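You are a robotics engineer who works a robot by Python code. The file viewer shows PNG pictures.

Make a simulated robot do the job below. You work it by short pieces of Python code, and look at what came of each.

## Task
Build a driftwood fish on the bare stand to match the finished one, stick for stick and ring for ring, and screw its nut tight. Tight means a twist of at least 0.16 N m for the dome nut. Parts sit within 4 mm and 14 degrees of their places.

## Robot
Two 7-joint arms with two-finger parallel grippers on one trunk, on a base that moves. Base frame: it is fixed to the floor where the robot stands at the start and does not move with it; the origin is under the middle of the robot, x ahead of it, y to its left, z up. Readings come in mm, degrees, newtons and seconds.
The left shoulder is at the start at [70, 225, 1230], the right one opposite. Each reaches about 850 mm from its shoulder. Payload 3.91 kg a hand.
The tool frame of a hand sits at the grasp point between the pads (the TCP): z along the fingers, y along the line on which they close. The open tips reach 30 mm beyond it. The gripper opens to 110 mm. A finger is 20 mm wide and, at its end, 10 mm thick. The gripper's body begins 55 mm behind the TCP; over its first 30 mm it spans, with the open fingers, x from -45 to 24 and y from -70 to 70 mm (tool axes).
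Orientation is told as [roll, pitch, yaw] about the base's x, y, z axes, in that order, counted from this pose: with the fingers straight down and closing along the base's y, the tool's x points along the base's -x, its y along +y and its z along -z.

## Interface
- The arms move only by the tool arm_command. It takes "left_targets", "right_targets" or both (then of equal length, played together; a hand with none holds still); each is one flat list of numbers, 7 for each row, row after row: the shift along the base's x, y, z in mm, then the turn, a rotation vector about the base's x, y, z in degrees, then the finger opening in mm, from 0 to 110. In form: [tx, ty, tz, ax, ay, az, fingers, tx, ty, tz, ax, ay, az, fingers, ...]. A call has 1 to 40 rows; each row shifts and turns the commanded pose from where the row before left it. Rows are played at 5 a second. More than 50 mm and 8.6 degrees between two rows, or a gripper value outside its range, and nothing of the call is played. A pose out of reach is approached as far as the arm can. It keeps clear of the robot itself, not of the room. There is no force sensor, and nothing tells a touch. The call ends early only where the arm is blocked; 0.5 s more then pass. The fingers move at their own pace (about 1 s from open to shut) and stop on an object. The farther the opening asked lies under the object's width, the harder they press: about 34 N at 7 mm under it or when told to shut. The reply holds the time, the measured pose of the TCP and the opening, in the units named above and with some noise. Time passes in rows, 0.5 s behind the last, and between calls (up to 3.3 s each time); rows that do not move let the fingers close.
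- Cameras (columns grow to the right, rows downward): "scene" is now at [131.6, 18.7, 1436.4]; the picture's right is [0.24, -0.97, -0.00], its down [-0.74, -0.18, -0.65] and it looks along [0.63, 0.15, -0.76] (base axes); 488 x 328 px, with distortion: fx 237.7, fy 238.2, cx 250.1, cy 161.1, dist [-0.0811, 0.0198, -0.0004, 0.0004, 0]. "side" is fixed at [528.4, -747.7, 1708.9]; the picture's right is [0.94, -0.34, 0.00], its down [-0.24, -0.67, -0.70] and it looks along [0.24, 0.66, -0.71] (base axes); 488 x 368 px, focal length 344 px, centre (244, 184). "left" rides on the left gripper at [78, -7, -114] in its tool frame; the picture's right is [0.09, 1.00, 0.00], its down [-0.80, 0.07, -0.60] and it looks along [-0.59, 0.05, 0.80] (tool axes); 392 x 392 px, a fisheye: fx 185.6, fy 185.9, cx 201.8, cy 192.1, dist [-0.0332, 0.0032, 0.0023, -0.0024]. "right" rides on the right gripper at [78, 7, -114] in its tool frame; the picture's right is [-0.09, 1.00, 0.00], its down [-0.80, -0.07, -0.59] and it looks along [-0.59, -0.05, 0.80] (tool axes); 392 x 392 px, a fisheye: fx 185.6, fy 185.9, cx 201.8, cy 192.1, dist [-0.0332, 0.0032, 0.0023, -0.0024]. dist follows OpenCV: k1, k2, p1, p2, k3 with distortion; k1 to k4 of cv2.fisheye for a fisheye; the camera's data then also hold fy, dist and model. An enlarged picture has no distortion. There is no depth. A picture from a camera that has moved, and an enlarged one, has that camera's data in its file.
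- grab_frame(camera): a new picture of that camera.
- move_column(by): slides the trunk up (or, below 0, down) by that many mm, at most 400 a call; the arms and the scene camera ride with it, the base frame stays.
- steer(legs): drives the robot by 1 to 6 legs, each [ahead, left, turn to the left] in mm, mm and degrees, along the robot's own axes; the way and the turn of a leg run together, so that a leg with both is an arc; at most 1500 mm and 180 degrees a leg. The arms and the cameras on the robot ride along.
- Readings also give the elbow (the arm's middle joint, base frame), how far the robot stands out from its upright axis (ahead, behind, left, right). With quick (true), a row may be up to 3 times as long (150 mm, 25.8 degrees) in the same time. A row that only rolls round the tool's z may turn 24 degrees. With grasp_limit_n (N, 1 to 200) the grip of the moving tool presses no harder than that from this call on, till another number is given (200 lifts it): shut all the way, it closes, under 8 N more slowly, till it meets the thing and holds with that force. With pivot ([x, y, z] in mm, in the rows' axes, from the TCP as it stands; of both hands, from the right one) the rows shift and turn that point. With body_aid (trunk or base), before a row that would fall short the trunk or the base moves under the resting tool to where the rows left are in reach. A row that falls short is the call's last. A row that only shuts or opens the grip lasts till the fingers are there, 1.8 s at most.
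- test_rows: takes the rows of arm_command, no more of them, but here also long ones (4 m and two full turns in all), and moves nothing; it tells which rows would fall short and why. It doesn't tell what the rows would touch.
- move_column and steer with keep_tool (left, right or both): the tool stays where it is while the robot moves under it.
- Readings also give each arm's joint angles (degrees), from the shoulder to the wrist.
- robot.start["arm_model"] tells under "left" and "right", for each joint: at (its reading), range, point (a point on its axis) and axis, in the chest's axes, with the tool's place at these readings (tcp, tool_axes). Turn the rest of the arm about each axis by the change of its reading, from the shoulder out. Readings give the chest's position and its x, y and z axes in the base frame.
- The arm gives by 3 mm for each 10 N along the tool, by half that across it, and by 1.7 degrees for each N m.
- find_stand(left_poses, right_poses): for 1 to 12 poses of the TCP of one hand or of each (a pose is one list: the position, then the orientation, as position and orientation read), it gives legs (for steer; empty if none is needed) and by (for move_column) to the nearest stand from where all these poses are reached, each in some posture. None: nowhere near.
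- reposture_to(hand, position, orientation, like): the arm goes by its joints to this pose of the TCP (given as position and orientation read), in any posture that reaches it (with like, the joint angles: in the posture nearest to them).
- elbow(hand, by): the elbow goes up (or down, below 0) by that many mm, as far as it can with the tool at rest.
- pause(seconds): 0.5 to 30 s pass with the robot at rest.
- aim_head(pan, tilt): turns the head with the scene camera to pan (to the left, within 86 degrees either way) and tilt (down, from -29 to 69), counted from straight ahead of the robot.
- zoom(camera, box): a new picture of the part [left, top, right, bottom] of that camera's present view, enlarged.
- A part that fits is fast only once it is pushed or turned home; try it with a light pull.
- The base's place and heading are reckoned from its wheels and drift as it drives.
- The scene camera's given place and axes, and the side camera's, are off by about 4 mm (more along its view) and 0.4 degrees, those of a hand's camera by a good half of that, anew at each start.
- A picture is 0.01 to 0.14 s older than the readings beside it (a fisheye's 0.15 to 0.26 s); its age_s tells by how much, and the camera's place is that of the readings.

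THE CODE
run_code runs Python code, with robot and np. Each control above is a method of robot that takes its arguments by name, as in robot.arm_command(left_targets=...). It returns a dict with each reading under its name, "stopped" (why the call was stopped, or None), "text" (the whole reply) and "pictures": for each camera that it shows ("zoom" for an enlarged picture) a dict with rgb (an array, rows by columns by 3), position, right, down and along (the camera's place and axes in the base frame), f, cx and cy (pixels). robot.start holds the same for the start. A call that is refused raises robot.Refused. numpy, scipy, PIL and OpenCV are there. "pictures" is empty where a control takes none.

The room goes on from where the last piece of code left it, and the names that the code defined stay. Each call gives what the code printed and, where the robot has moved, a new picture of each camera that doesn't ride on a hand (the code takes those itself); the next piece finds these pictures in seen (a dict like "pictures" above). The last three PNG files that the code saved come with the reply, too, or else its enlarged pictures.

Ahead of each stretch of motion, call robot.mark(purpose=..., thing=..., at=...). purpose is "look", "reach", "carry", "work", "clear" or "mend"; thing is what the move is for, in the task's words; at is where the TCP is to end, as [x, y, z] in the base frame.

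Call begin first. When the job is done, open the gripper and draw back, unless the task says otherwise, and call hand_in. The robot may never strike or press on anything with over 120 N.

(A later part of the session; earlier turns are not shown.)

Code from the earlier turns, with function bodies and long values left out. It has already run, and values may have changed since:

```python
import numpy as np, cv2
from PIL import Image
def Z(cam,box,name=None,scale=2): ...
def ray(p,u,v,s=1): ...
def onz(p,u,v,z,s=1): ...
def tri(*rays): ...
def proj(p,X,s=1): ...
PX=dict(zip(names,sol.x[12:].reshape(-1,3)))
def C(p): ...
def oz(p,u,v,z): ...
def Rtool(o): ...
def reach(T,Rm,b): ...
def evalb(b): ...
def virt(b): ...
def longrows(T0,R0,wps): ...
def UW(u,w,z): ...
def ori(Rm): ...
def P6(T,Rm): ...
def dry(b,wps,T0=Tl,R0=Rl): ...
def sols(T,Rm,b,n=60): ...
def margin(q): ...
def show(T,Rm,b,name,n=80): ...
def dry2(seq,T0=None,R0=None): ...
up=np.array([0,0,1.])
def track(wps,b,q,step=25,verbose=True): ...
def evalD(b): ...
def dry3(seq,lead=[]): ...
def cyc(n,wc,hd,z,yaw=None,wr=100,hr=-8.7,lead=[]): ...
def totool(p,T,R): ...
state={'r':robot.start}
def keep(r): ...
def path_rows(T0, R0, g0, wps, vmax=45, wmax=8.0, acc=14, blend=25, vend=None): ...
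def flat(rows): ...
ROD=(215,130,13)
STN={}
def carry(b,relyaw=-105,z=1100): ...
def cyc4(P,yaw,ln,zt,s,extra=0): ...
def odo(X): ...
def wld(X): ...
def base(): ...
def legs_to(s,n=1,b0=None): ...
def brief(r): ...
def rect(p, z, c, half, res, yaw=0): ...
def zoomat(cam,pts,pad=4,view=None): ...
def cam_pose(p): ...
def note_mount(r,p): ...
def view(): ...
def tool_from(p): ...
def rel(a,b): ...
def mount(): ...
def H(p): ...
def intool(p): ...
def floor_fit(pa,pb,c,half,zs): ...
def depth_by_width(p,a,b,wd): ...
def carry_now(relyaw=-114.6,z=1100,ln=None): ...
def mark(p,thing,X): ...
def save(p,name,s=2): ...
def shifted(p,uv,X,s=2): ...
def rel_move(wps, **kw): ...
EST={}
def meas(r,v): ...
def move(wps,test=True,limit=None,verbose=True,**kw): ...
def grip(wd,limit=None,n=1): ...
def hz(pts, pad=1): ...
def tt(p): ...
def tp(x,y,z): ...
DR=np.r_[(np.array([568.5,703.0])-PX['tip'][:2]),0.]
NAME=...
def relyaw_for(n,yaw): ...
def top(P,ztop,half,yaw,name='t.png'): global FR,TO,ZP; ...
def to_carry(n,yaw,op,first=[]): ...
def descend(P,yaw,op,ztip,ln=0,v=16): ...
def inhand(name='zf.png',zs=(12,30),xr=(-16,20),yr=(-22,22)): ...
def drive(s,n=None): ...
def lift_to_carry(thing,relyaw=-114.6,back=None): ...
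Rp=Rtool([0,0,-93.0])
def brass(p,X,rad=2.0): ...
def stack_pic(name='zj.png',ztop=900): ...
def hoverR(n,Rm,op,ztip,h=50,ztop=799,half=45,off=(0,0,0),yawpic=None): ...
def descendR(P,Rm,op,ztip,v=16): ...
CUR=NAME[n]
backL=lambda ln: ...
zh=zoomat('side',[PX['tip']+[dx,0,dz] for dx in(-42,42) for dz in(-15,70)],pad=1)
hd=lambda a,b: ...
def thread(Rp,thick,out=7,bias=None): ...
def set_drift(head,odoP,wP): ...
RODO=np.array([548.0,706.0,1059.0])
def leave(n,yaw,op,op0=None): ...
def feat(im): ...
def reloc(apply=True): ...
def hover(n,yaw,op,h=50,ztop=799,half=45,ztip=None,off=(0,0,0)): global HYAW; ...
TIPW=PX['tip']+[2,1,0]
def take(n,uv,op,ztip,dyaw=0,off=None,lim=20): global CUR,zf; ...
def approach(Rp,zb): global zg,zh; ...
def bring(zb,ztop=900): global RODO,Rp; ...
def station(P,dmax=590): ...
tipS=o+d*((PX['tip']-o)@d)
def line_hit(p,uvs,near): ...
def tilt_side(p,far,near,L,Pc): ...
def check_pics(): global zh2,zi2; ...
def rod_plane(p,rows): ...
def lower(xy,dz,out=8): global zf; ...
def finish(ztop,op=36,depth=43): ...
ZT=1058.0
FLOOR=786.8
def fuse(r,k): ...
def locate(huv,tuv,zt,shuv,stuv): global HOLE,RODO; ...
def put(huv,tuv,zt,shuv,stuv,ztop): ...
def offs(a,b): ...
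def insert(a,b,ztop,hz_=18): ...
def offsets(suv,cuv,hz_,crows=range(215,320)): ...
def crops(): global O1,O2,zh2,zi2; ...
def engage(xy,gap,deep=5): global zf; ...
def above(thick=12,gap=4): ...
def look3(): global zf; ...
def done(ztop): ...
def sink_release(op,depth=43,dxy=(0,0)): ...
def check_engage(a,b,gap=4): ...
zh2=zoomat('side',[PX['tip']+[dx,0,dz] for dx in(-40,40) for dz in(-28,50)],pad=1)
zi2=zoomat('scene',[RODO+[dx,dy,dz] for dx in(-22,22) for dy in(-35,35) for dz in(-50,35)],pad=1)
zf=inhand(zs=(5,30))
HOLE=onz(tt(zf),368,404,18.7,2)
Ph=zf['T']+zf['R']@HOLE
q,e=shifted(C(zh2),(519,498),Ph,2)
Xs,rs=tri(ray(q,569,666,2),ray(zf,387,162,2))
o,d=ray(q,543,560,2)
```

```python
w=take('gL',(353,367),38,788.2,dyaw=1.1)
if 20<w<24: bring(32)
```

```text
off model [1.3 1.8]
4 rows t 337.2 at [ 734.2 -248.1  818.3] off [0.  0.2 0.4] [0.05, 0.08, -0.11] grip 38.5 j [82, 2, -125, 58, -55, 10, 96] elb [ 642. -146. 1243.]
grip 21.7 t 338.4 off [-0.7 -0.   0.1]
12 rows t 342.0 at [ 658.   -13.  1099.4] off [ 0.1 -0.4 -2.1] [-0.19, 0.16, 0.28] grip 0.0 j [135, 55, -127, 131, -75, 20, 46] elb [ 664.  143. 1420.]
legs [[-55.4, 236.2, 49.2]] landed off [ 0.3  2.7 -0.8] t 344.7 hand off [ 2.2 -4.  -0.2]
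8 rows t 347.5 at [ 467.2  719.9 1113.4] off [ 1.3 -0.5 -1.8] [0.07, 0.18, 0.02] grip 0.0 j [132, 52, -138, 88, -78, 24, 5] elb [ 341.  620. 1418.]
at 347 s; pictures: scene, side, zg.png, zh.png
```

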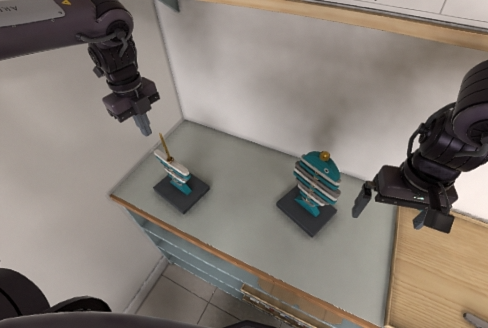

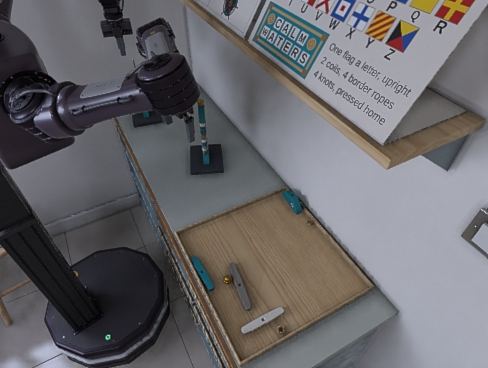

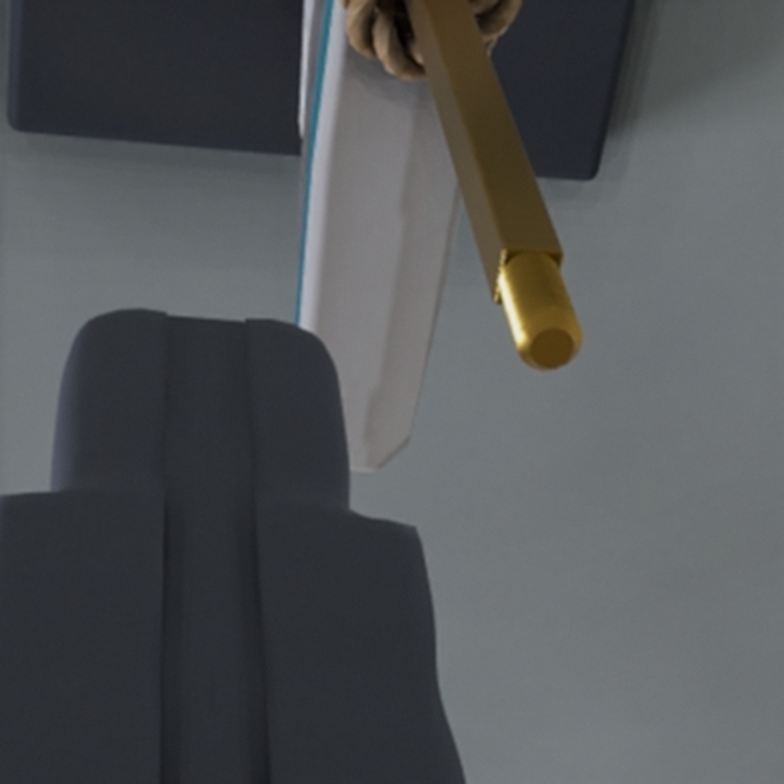

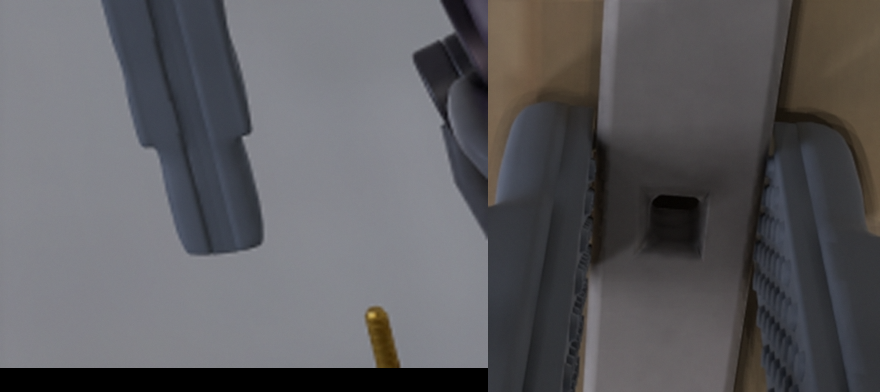

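```python
c4=Z('side',[195,245,295,330],'c4.png')
c5=Z('side',[210,255,270,315],'c5.png')
```

```text
4.33 times; it has an f, cx and cy of its own {'f': 1488.1, 'cx': 239.7, 'cy': -264.1}
6.13 times; it has an f, cx and cy of its own {'f': 2108.2, 'cx': 268.5, 'cy': -435.5}
at 347 s; pictures: c4.png, c5.png
```

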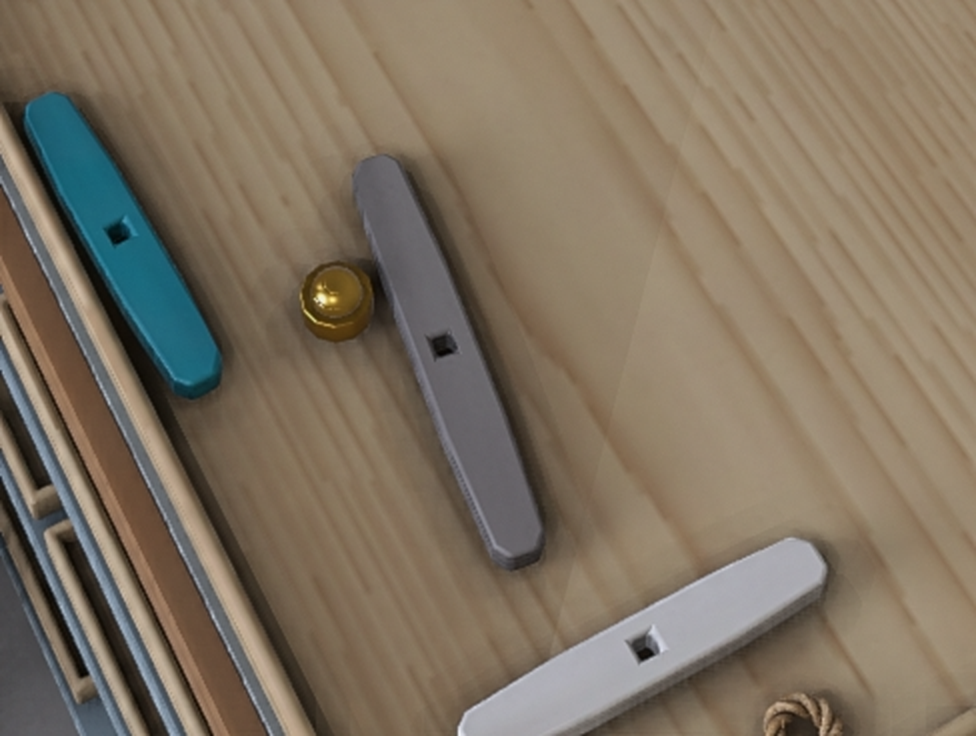

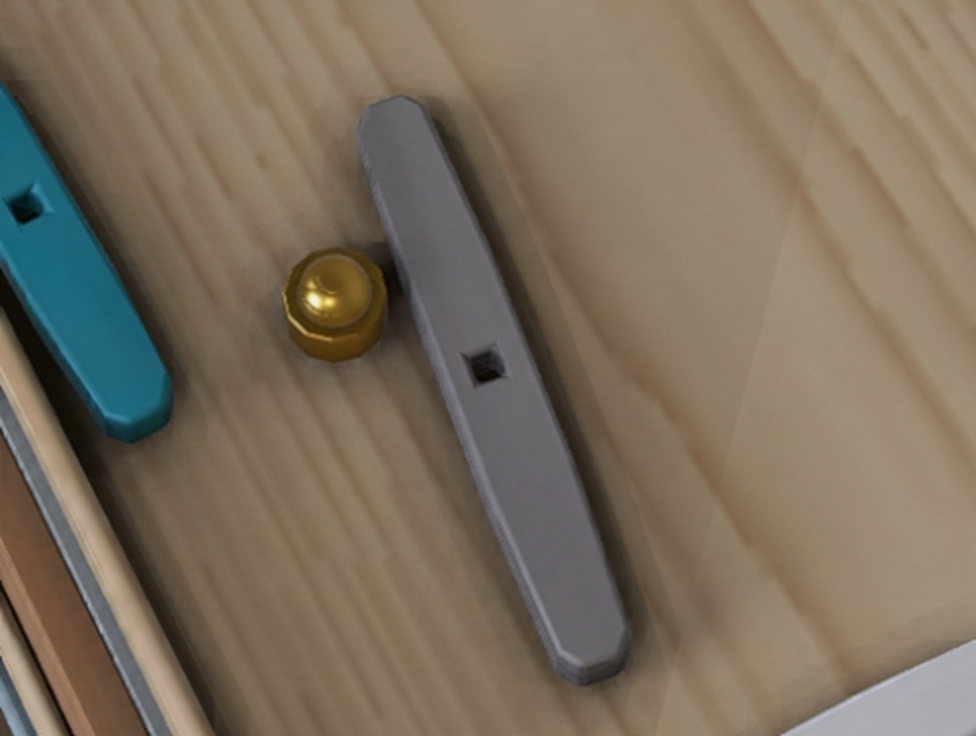

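```python
ZP_old=ZP; old_img=np.array(Image.open('t.png'))
A=oz(c5,392,99,800);B=oz(c5,594,668,800); Hh=oz(c5,486,366,801); d=B-A; ygl=np.degrees(np.arctan2(d[1],d[0]))
print(np.linalg.norm(d),ygl,Hh,'moved',Hh-PX['gL'],'nut',oz(c5,335,300,803),PX['nut'])
PX['gL']=Hh; STN['gL']=station(PX['gL']); print(STN['gL'])
mark('mend',NAME['gL'],odo(np.r_[Hh[:2],FLOOR+32]))
Tc,Rc=carry_now(relyaw=np.clip(relyaw_for('gL',ygl),-150,-40)); move([(Tc,Rc,34)])
hover('gL',ygl,34,half=82,ztop=798.5)
new=np.array(Image.open('t.png'))
g=lambda i:np.clip(255*(i/255.)**0.75,0,255).astype(np.uint8)
Image.fromarray(np.hstack([g(old_img[:,270:450]),g(new[:,270:450])])).resize((540,1080),Image.LANCZOS).save('cmp.png')
```

```text
153.93067849368836 -91.46461610716827 [ 685.1 -278.2  801. ] moved [-38.5   5.7   0. ] nut [ 656.6 -250.8  803. ] [ 656.3 -250.9  803. ]
((220, -160, -36), -22, 512)
10 rows t 350.5 at [ 407.9  517.9 1100.7] off [-0.5  0.9  2.2] [0.08, 0.02, -0.12] grip 34.2 j [132, 57, -122, 131, -79, 19, 95] elb [ 324.  633. 1406.]
legs [[1.7, -147.5, -24.1], [61.8, -133.9, -24.1]] landed off [ 5.5 -5.   0.5] t 354.0 hand off [-1.5  2.1  1.6]
reloc shift [1.5 2.4 0. ] turn 0.2 score 0.73
DR [ -9.4 -22.9   4.6]
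10 rows t 356.9 at [ 695.7 -244.6  869.1] off [-0.1  1.1  0.9] [0.15, -0.09, 0.05] grip 34.2 j [94, 14, -127, 90, -54, 3, 101] elb [ 684. -145. 1301.]
mm per px 0.22777777777777777
at 357 s; pictures: scene, side, t.png, cmp.png
```

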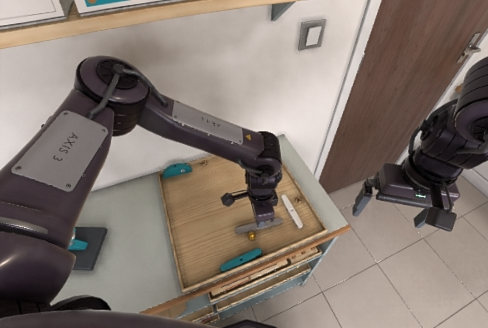

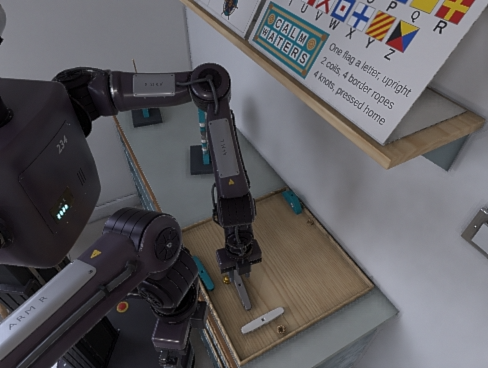

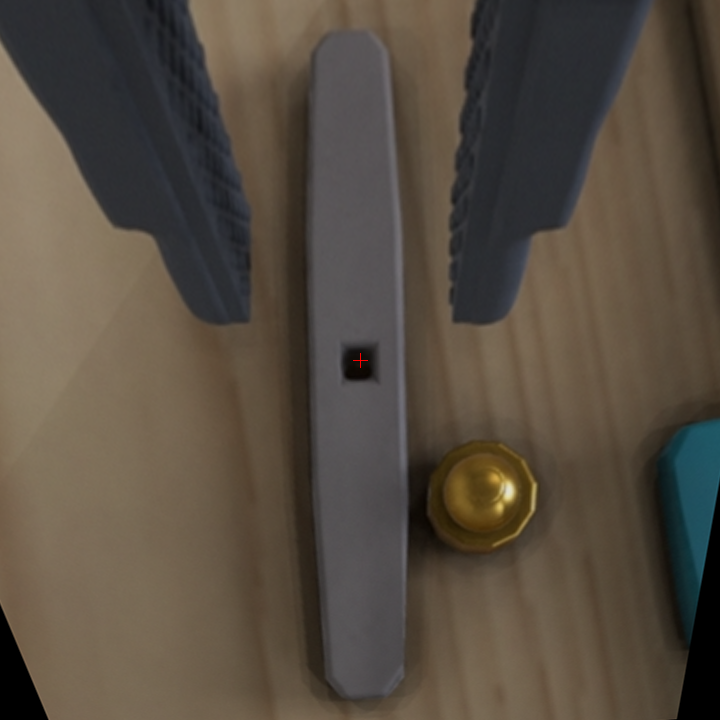

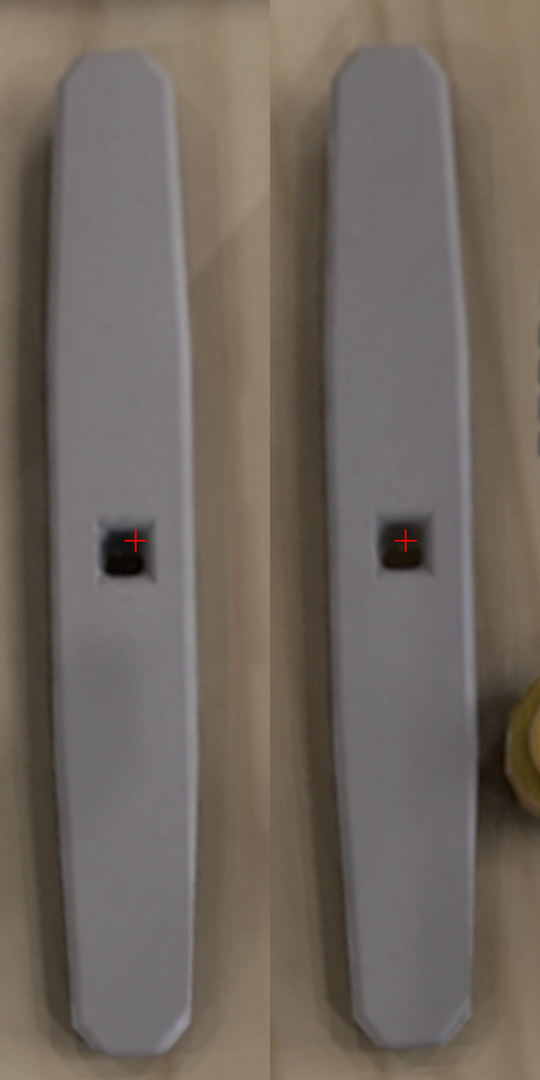

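```python
w=take('gL',(358,362),34,787.0,dyaw=1.5,lim=34)
print(EST['m'])
c5=Z('side',[205,250,275,315],'c5.png')
```

```text
off model [0.4 0.5]
4 rows t 358.3 at [ 696.5 -244.2  817.1] off [0.8 2.1 0.4] [-0.19, 0.01, -0.15] grip 34.2 j [86, 12, -129, 82, -50, 1, 99] elb [ 674. -157. 1265.]
grip 21.3 t 359.0 off [0.4 1.5 0.6]
[ 696.9 -242.6  817.7]
5.66 times; it has an f, cx and cy of its own {'f': 1946.0, 'cx': 266.6, 'cy': -373.7}
at 359 s; pictures: scene, side, zf.png, c5.png
```

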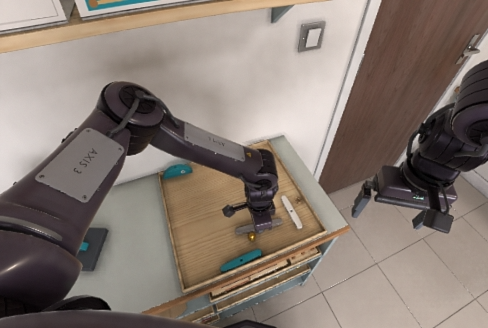

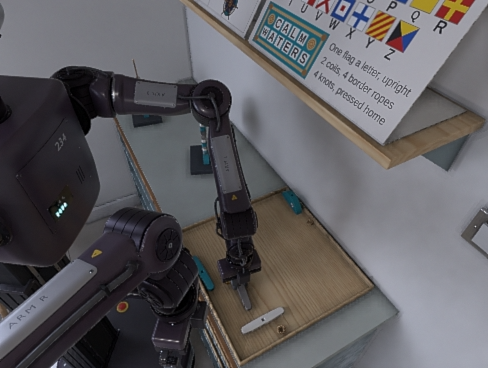

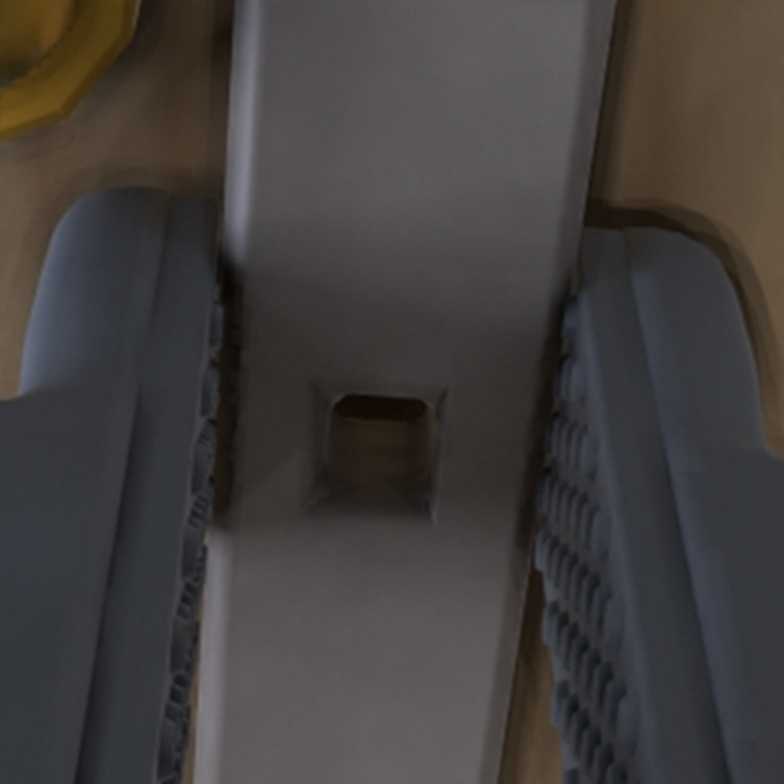

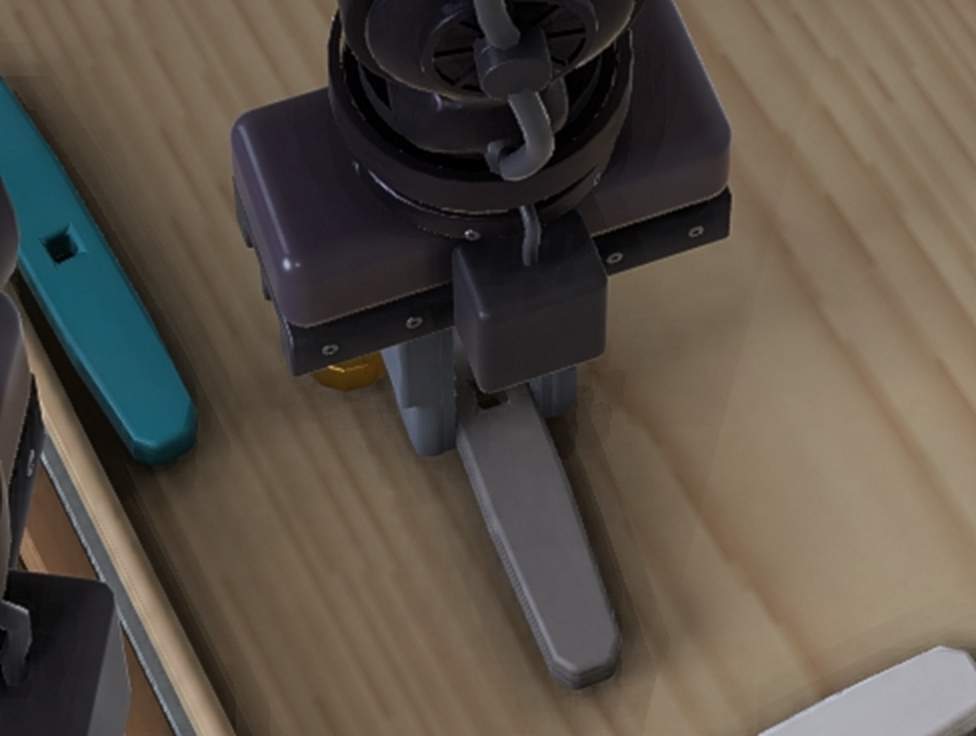

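```python
zf0=zf
mark('carry',CUR,RODO+[0,0,-40])
move([(EST['T']+30*up,EST['R'],0,20)])
zf=inhand()
print('hole before',onz(tt(zf0),377,453,19,2))
```

```text
3 rows t 360.0 at [ 696.9 -243.6  847.9] off [1.  0.3 2.1] [-0.12, 0.07, -0.05] grip 21.3 j [90, 14, -127, 86, -53, 2, 100] elb [ 682. -148. 1286.]
hole before [-1.8 -0.4 19. ]
at 360 s; pictures: scene, side, zf.png
```

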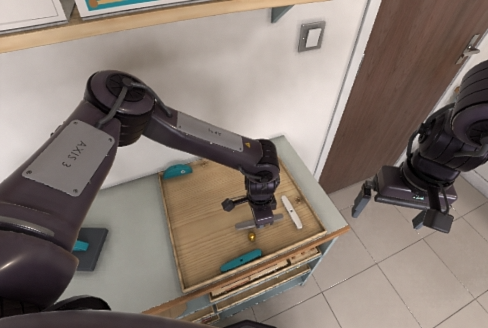

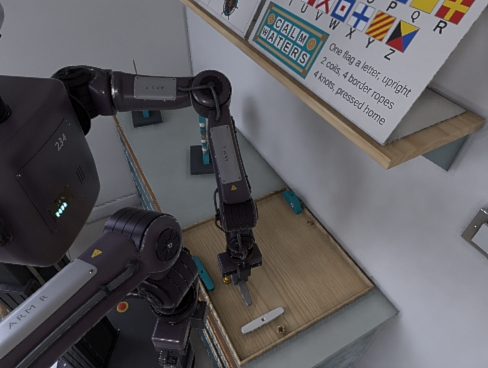

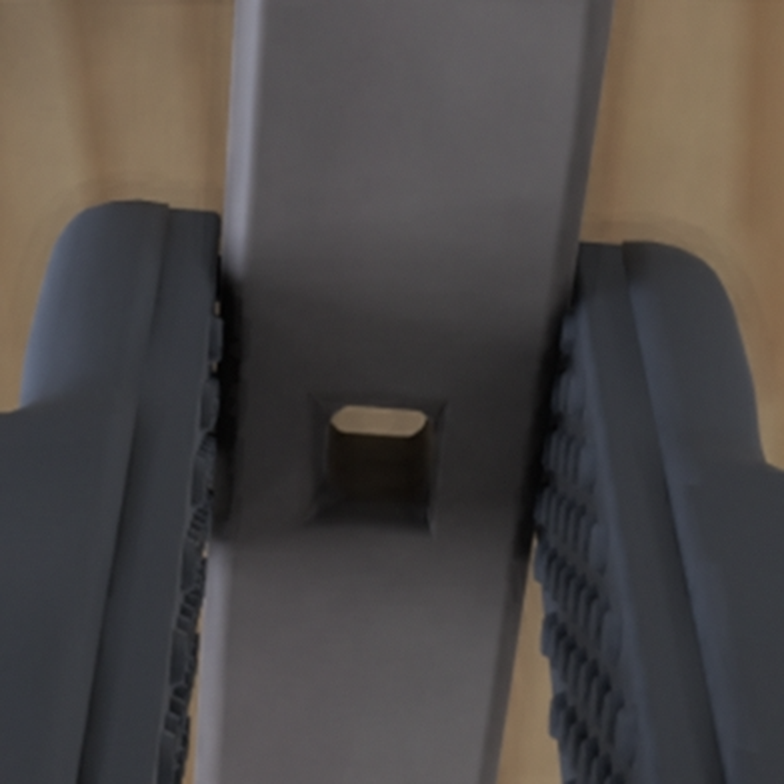

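```python
def held(lo=19):
    w=state['r']['left_gripper_width']
    if w<lo: raise RuntimeError('lost it, width %s'%w)
def bring(zb,lift=True):
    global RODO,Rp
    RODO=np.r_[odo(TIPW)[:2],ZT]; Rp=Rtool([0,0,-93+DR[2]])
    if lift: lift_to_carry(CUR)
    else: Tc,Rc=carry_now(); move([(Tc,Rc,0)])
    held(); drive(ROD); held(); approach(Rp,zb)
    b=zf['rgb']; a=zh['rgb']; o=np.zeros((392,a.shape[1]+b.shape[1],3),np.uint8); o[:a.shape[0],:a.shape[1]]=a; o[:,a.shape[1]:]=b
    Image.fromarray(o).save('zh.png'); import os
    if os.path.exists('zf.png'): os.remove('zf.png')
bring(31.5,lift=False)
```

```text
10 rows t 363.1 at [ 673.2  -66.2 1099.5] off [-0.3 -1.1 -1.8] [0.06, 0.05, 0.04] grip 21.3 j [135, 55, -126, 131, -76, 19, 46] elb [ 662.   86. 1422.]
legs [[-63.0, 135.3, 24.3], [-1.7, 149.2, 24.3]] landed off [-0.5  1.  -0.1] t 366.6 hand off [-0.3  2.8 -0.4]
8 rows t 368.6 at [ 465.9  720.7 1113.5] off [ 1.8 -1.1 -0.1] [-0.09, 0.09, 0.1] grip 21.3 j [130, 51, -136, 88, -78, 24, 5] elb [ 340.  623. 1417.]
at 369 s; pictures: scene, side, zg.png, zh.png
```

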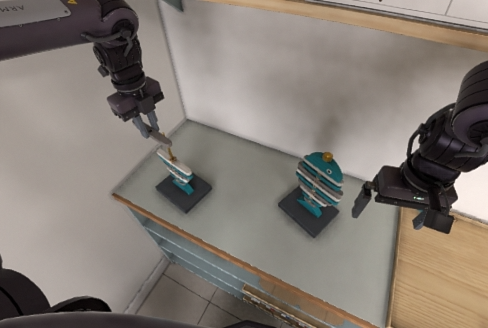

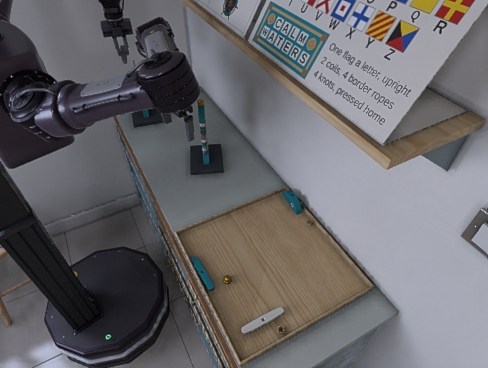

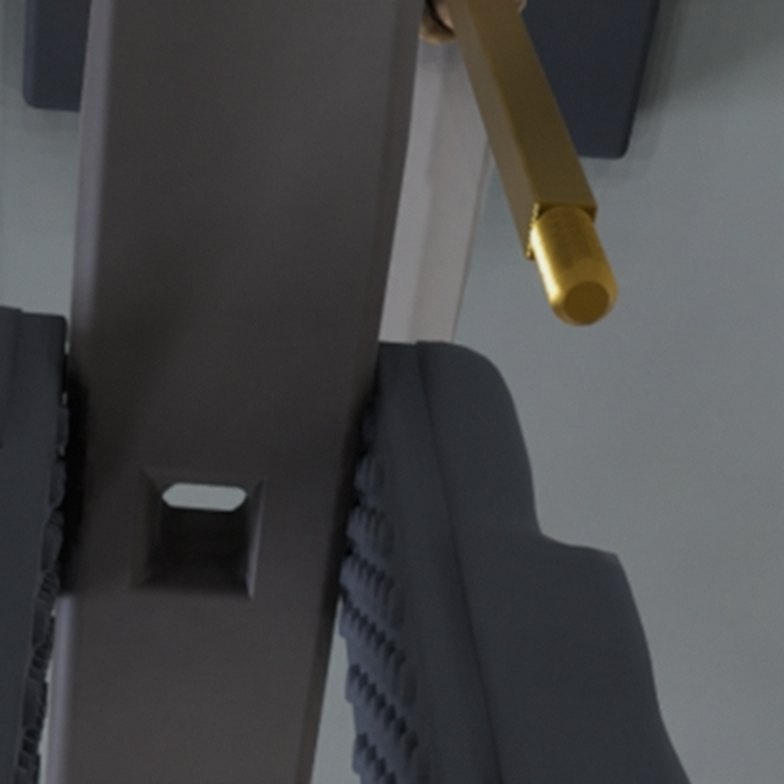

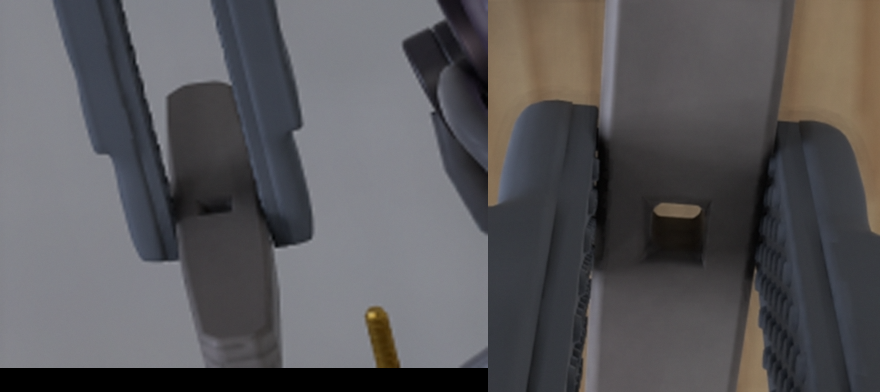

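```python
BIAS=np.array([0.2,0.3,0])
locate((201,533),(586,302),19.8,(215,204),(376,312))
above()
```

```text
first z 1057.0
hole [-1.6 -0.5 19. ] tip [ 498.7  724.8 1057.8] [0.21, 0.21] moved [ 0.9  2.5 -0.2]
5 rows t 370.0 at [ 499.4  726.6 1092.7] off [ 0.1 -0.5 -0.4] [0.09, -0.12, 0.12] grip 21.3 j [124, 45, -136, 80, -74, 26, 5] elb [ 375.  605. 1412.]
at 370 s; pictures: scene, side, zh.png
```

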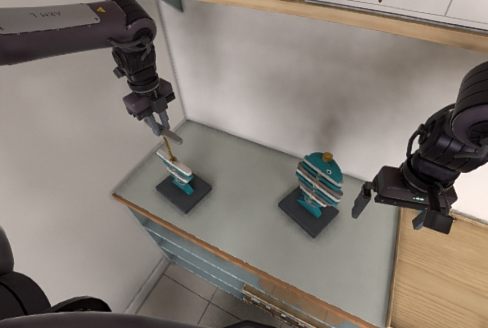

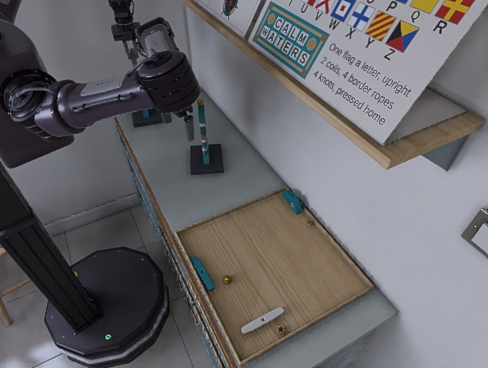

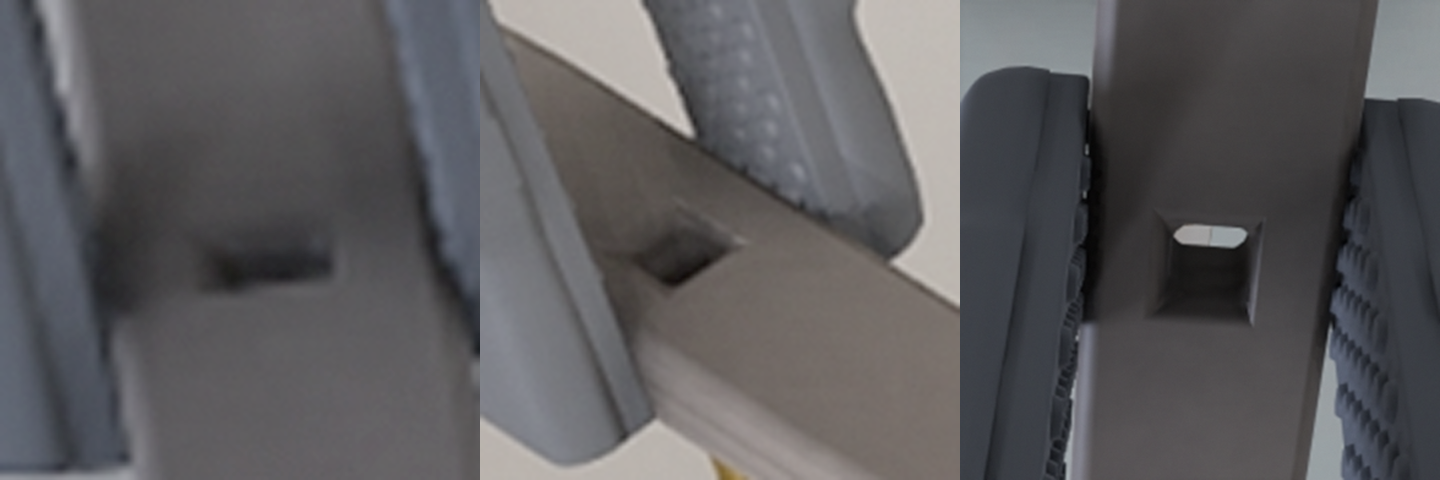

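```python
ok=check_engage((270,259),(679,246))
```

```text
laterals -1.91 -1.19 hole - rod [1.9 1.5] height over tip 13.6 expected 15.4
by readings [ 0.3 -0.2]
disagree
at 370 s; pictures: none, as the robot has not moved
```

```python
ok=engage(np.array([1.2,0.2]),3.5)
```

```text
3 rows t 370.7 at [ 498.4  726.5 1086.5] off [0.7 0.2 7.7] [0.27, -0.49, 0.18] grip 21.3 j [124, 45, -136, 80, -73, 26, 5] elb [ 376.  607. 1412.]
went down 0.6 of 8.5
at 371 s; pictures: scene, side, zf.png
```

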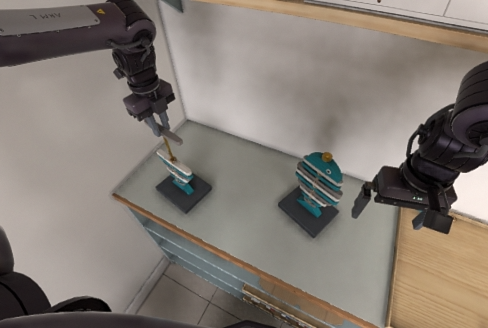

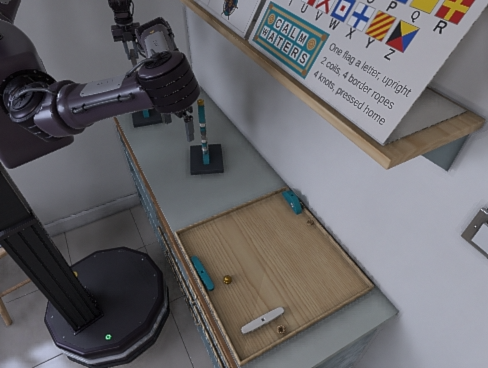

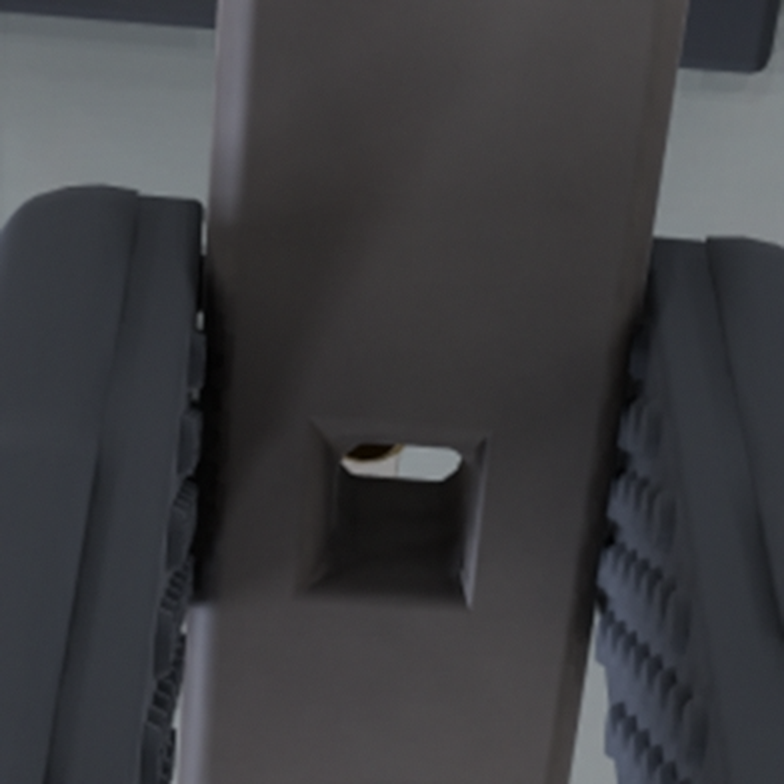

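```python
mark('mend',CUR,RODO+[0,0,30])
m=EST['m'].copy(); print(m)
EST['T']=np.array([498.2,726.4,1084.2]); EST['R']=Rp.copy()
move([(np.array([497.9,726.4,m[2]+1.0]),Rp,0,5),(np.array([m[0]-1.9,m[1]-0.4,m[2]+2.2]),Rp,0,2)],blend=0)
print(EST['m']-m); look3()
```

```text
[ 498.9  726.6 1091.9]
3 rows t 371.7 at [ 497.3  726.4 1094.1] off [0.9 0.7 0.1] [0.17, -0.27, 0.13] grip 21.3 j [124, 46, -136, 81, -74, 26, 5] elb [ 371.  610. 1414.]
[-1.   0.3  2.3]
at 372 s; pictures: scene, side, zh.png
```

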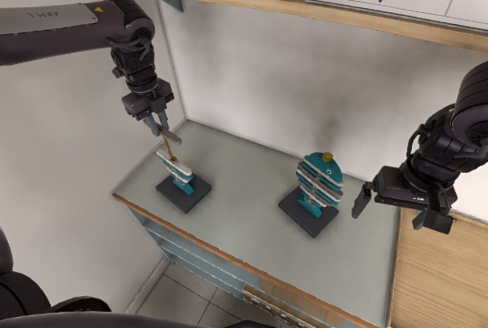

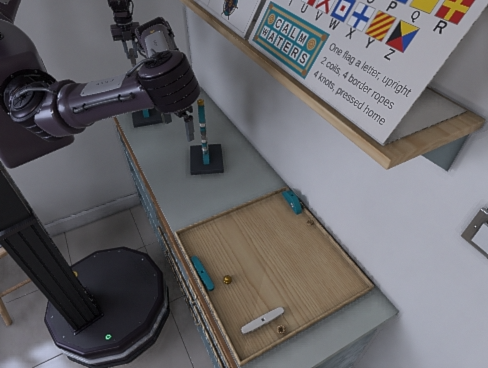

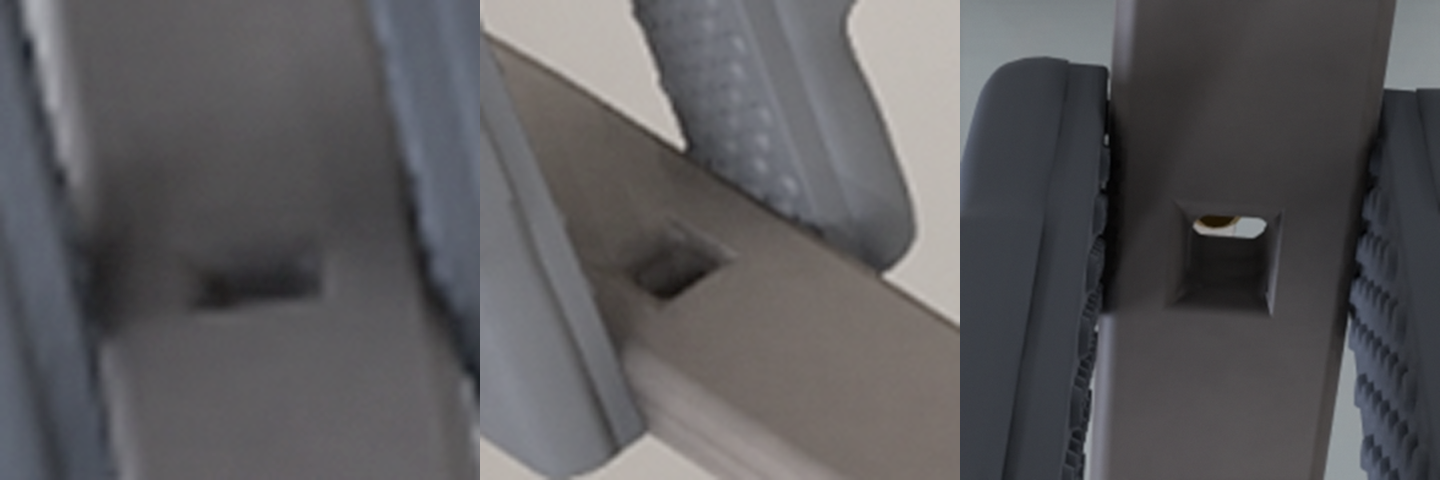

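```python
xy=offs((256,280),(668,264))
zf=inhand(zs=(18,28),xr=(-8,8),yr=(-8,8))
```

```text
laterals 0.8 1.74 hole - rod [-0.7  2.7] height over tip 14.0 expected 17.2
at 372 s; pictures: zf.png
```

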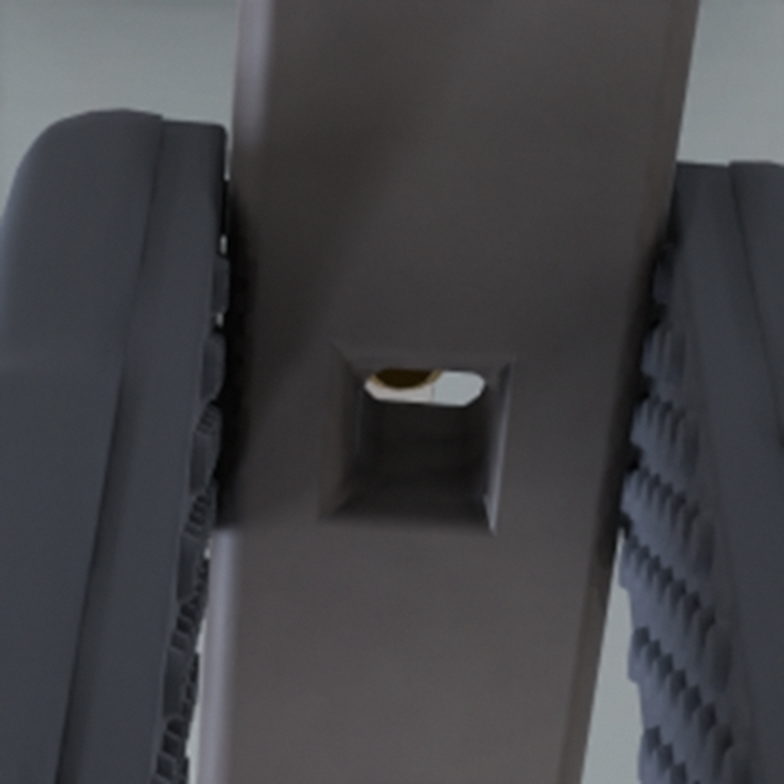

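```python
save(zi2,'zi.png',2)
pb=zoomat('side',[PX['tip']+[dx,0,dz] for dx in(-40,40) for dz in(-45,40)],pad=1)
im=cv2.resize(pb['rgb'],None,fx=2,fy=2,interpolation=cv2.INTER_CUBIC)
a=proj(C(pb),tipS,2); b=proj(C(pb),tipS-[0,0,60],2); cv2.line(im,tuple(a.astype(int)),tuple(b.astype(int)),(255,0,0),1)
Image.fromarray(im).save('zh.png')
pc=Z('side',[90,50,195,130]); im=cv2.resize(pc['rgb'],None,fx=2,fy=2,interpolation=cv2.INTER_CUBIC)
for q in[(380,512),(626,474),(667,643),(407,685),(412,713),(672,668)]: cv2.circle(im,q,3,(255,0,0),-1)
Image.fromarray(im[380:,250:800]).save('zj.png')
```

```text
4.60 times; it has an f, cx and cy of its own {'f': 1581.1, 'cx': 710.9, 'cy': 616.4}
at 372 s; pictures: zi.png, zh.png, zj.png
```

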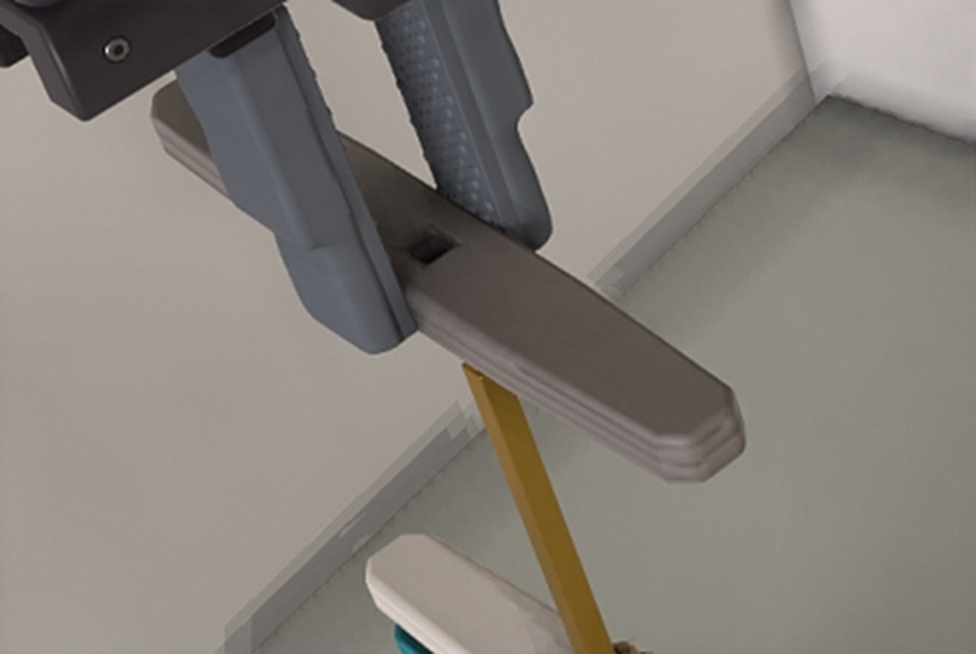

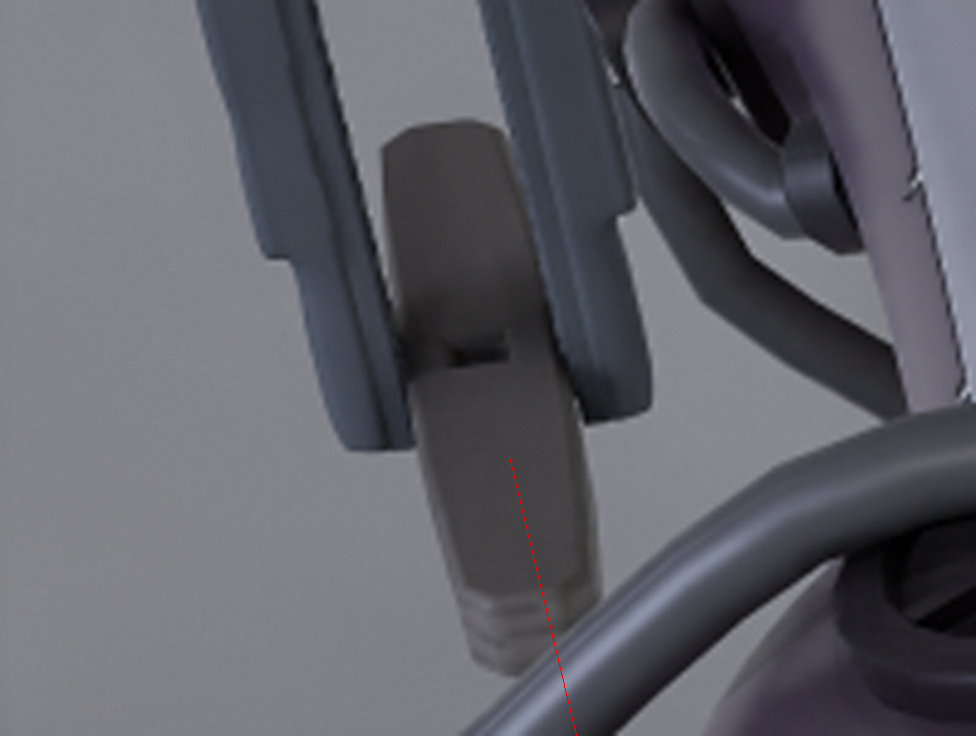

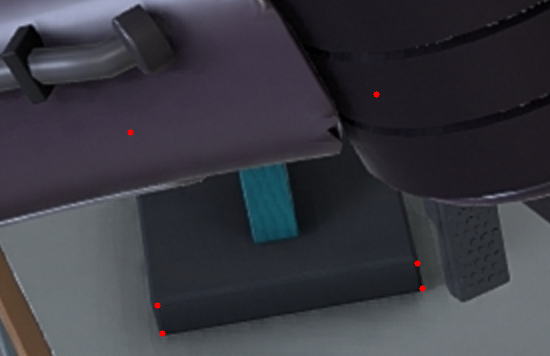

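```python
def settle():
    r=keep(robot.pause(seconds=0.5)); m0=EST['m'].copy(); d,_=fuse(r,0.2); print('settled by',EST['m']-m0)
settle()
look3()
zf=inhand(zs=(18,28),xr=(-8,8),yr=(-8,8)); print(zf['age_s'])
```

```text
settled by [ 0.3  0.  -0.3]
0.185
at 372 s; pictures: scene, side, zh.png, zf.png
```

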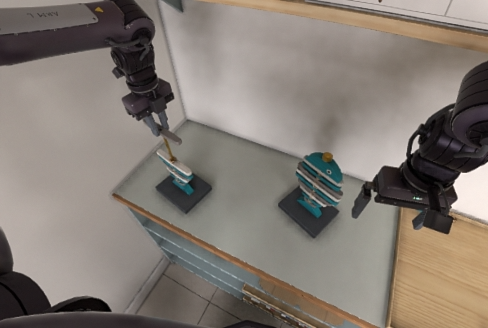

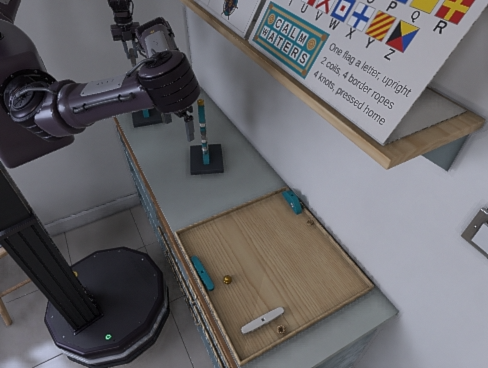

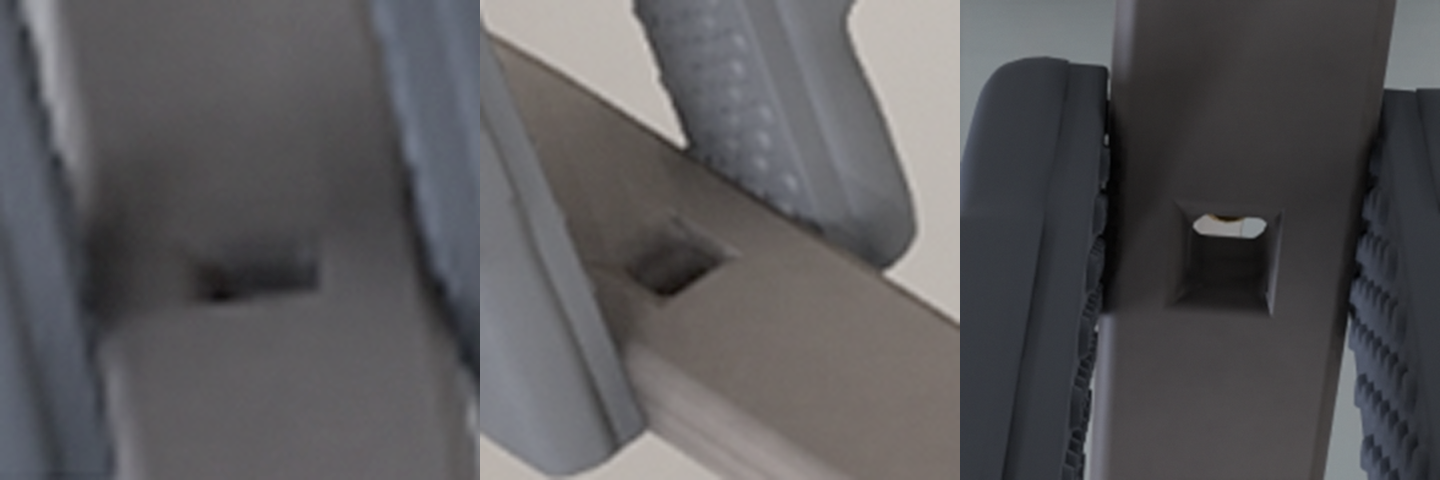

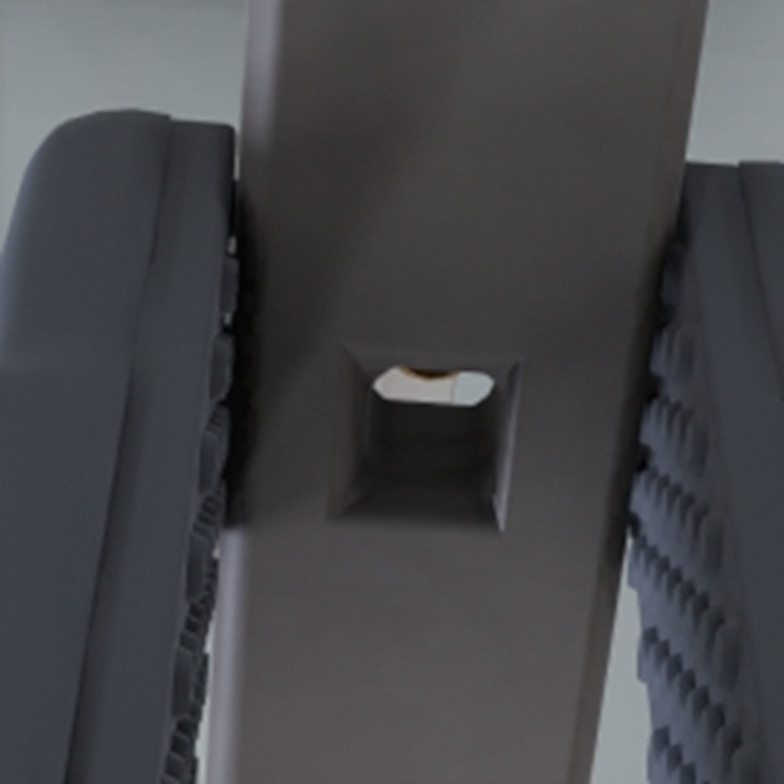

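```python
mark('carry',CUR,RODO+[0,0,-43])
def engage(xy,gap,deep=5):
    global zf
    T=EST['T']-np.r_[xy,0]; R=EST['R']; z0=EST['m'][2]
    rows=[list(-np.r_[xy,0])+[0,0,0,0]]+[[0,0,-d,0,0,0,0] for d in np.array([0.1,0.25,0.35,0.3])*(gap+deep)]
    r=keep(robot.arm_command(left_targets=flat(rows))); EST['T']=T-(gap+deep)*up; d,_=fuse(r,0.2)
    zf=inhand(zs=(HOLE[2]-4,HOLE[2]+12),xr=(-12,12),yr=(-12,12)); went=z0-EST['m'][2]
    print('off',d,'went down',round(went,1),'of',round(gap+deep,1)); return went>gap+deep-2.3
ok=engage(np.array([0,0.9]),2)
```

```text
off [ 0.2 -0.3 -0.3] went down 7.1 of 7
at 373 s; pictures: scene, side, zf.png
```

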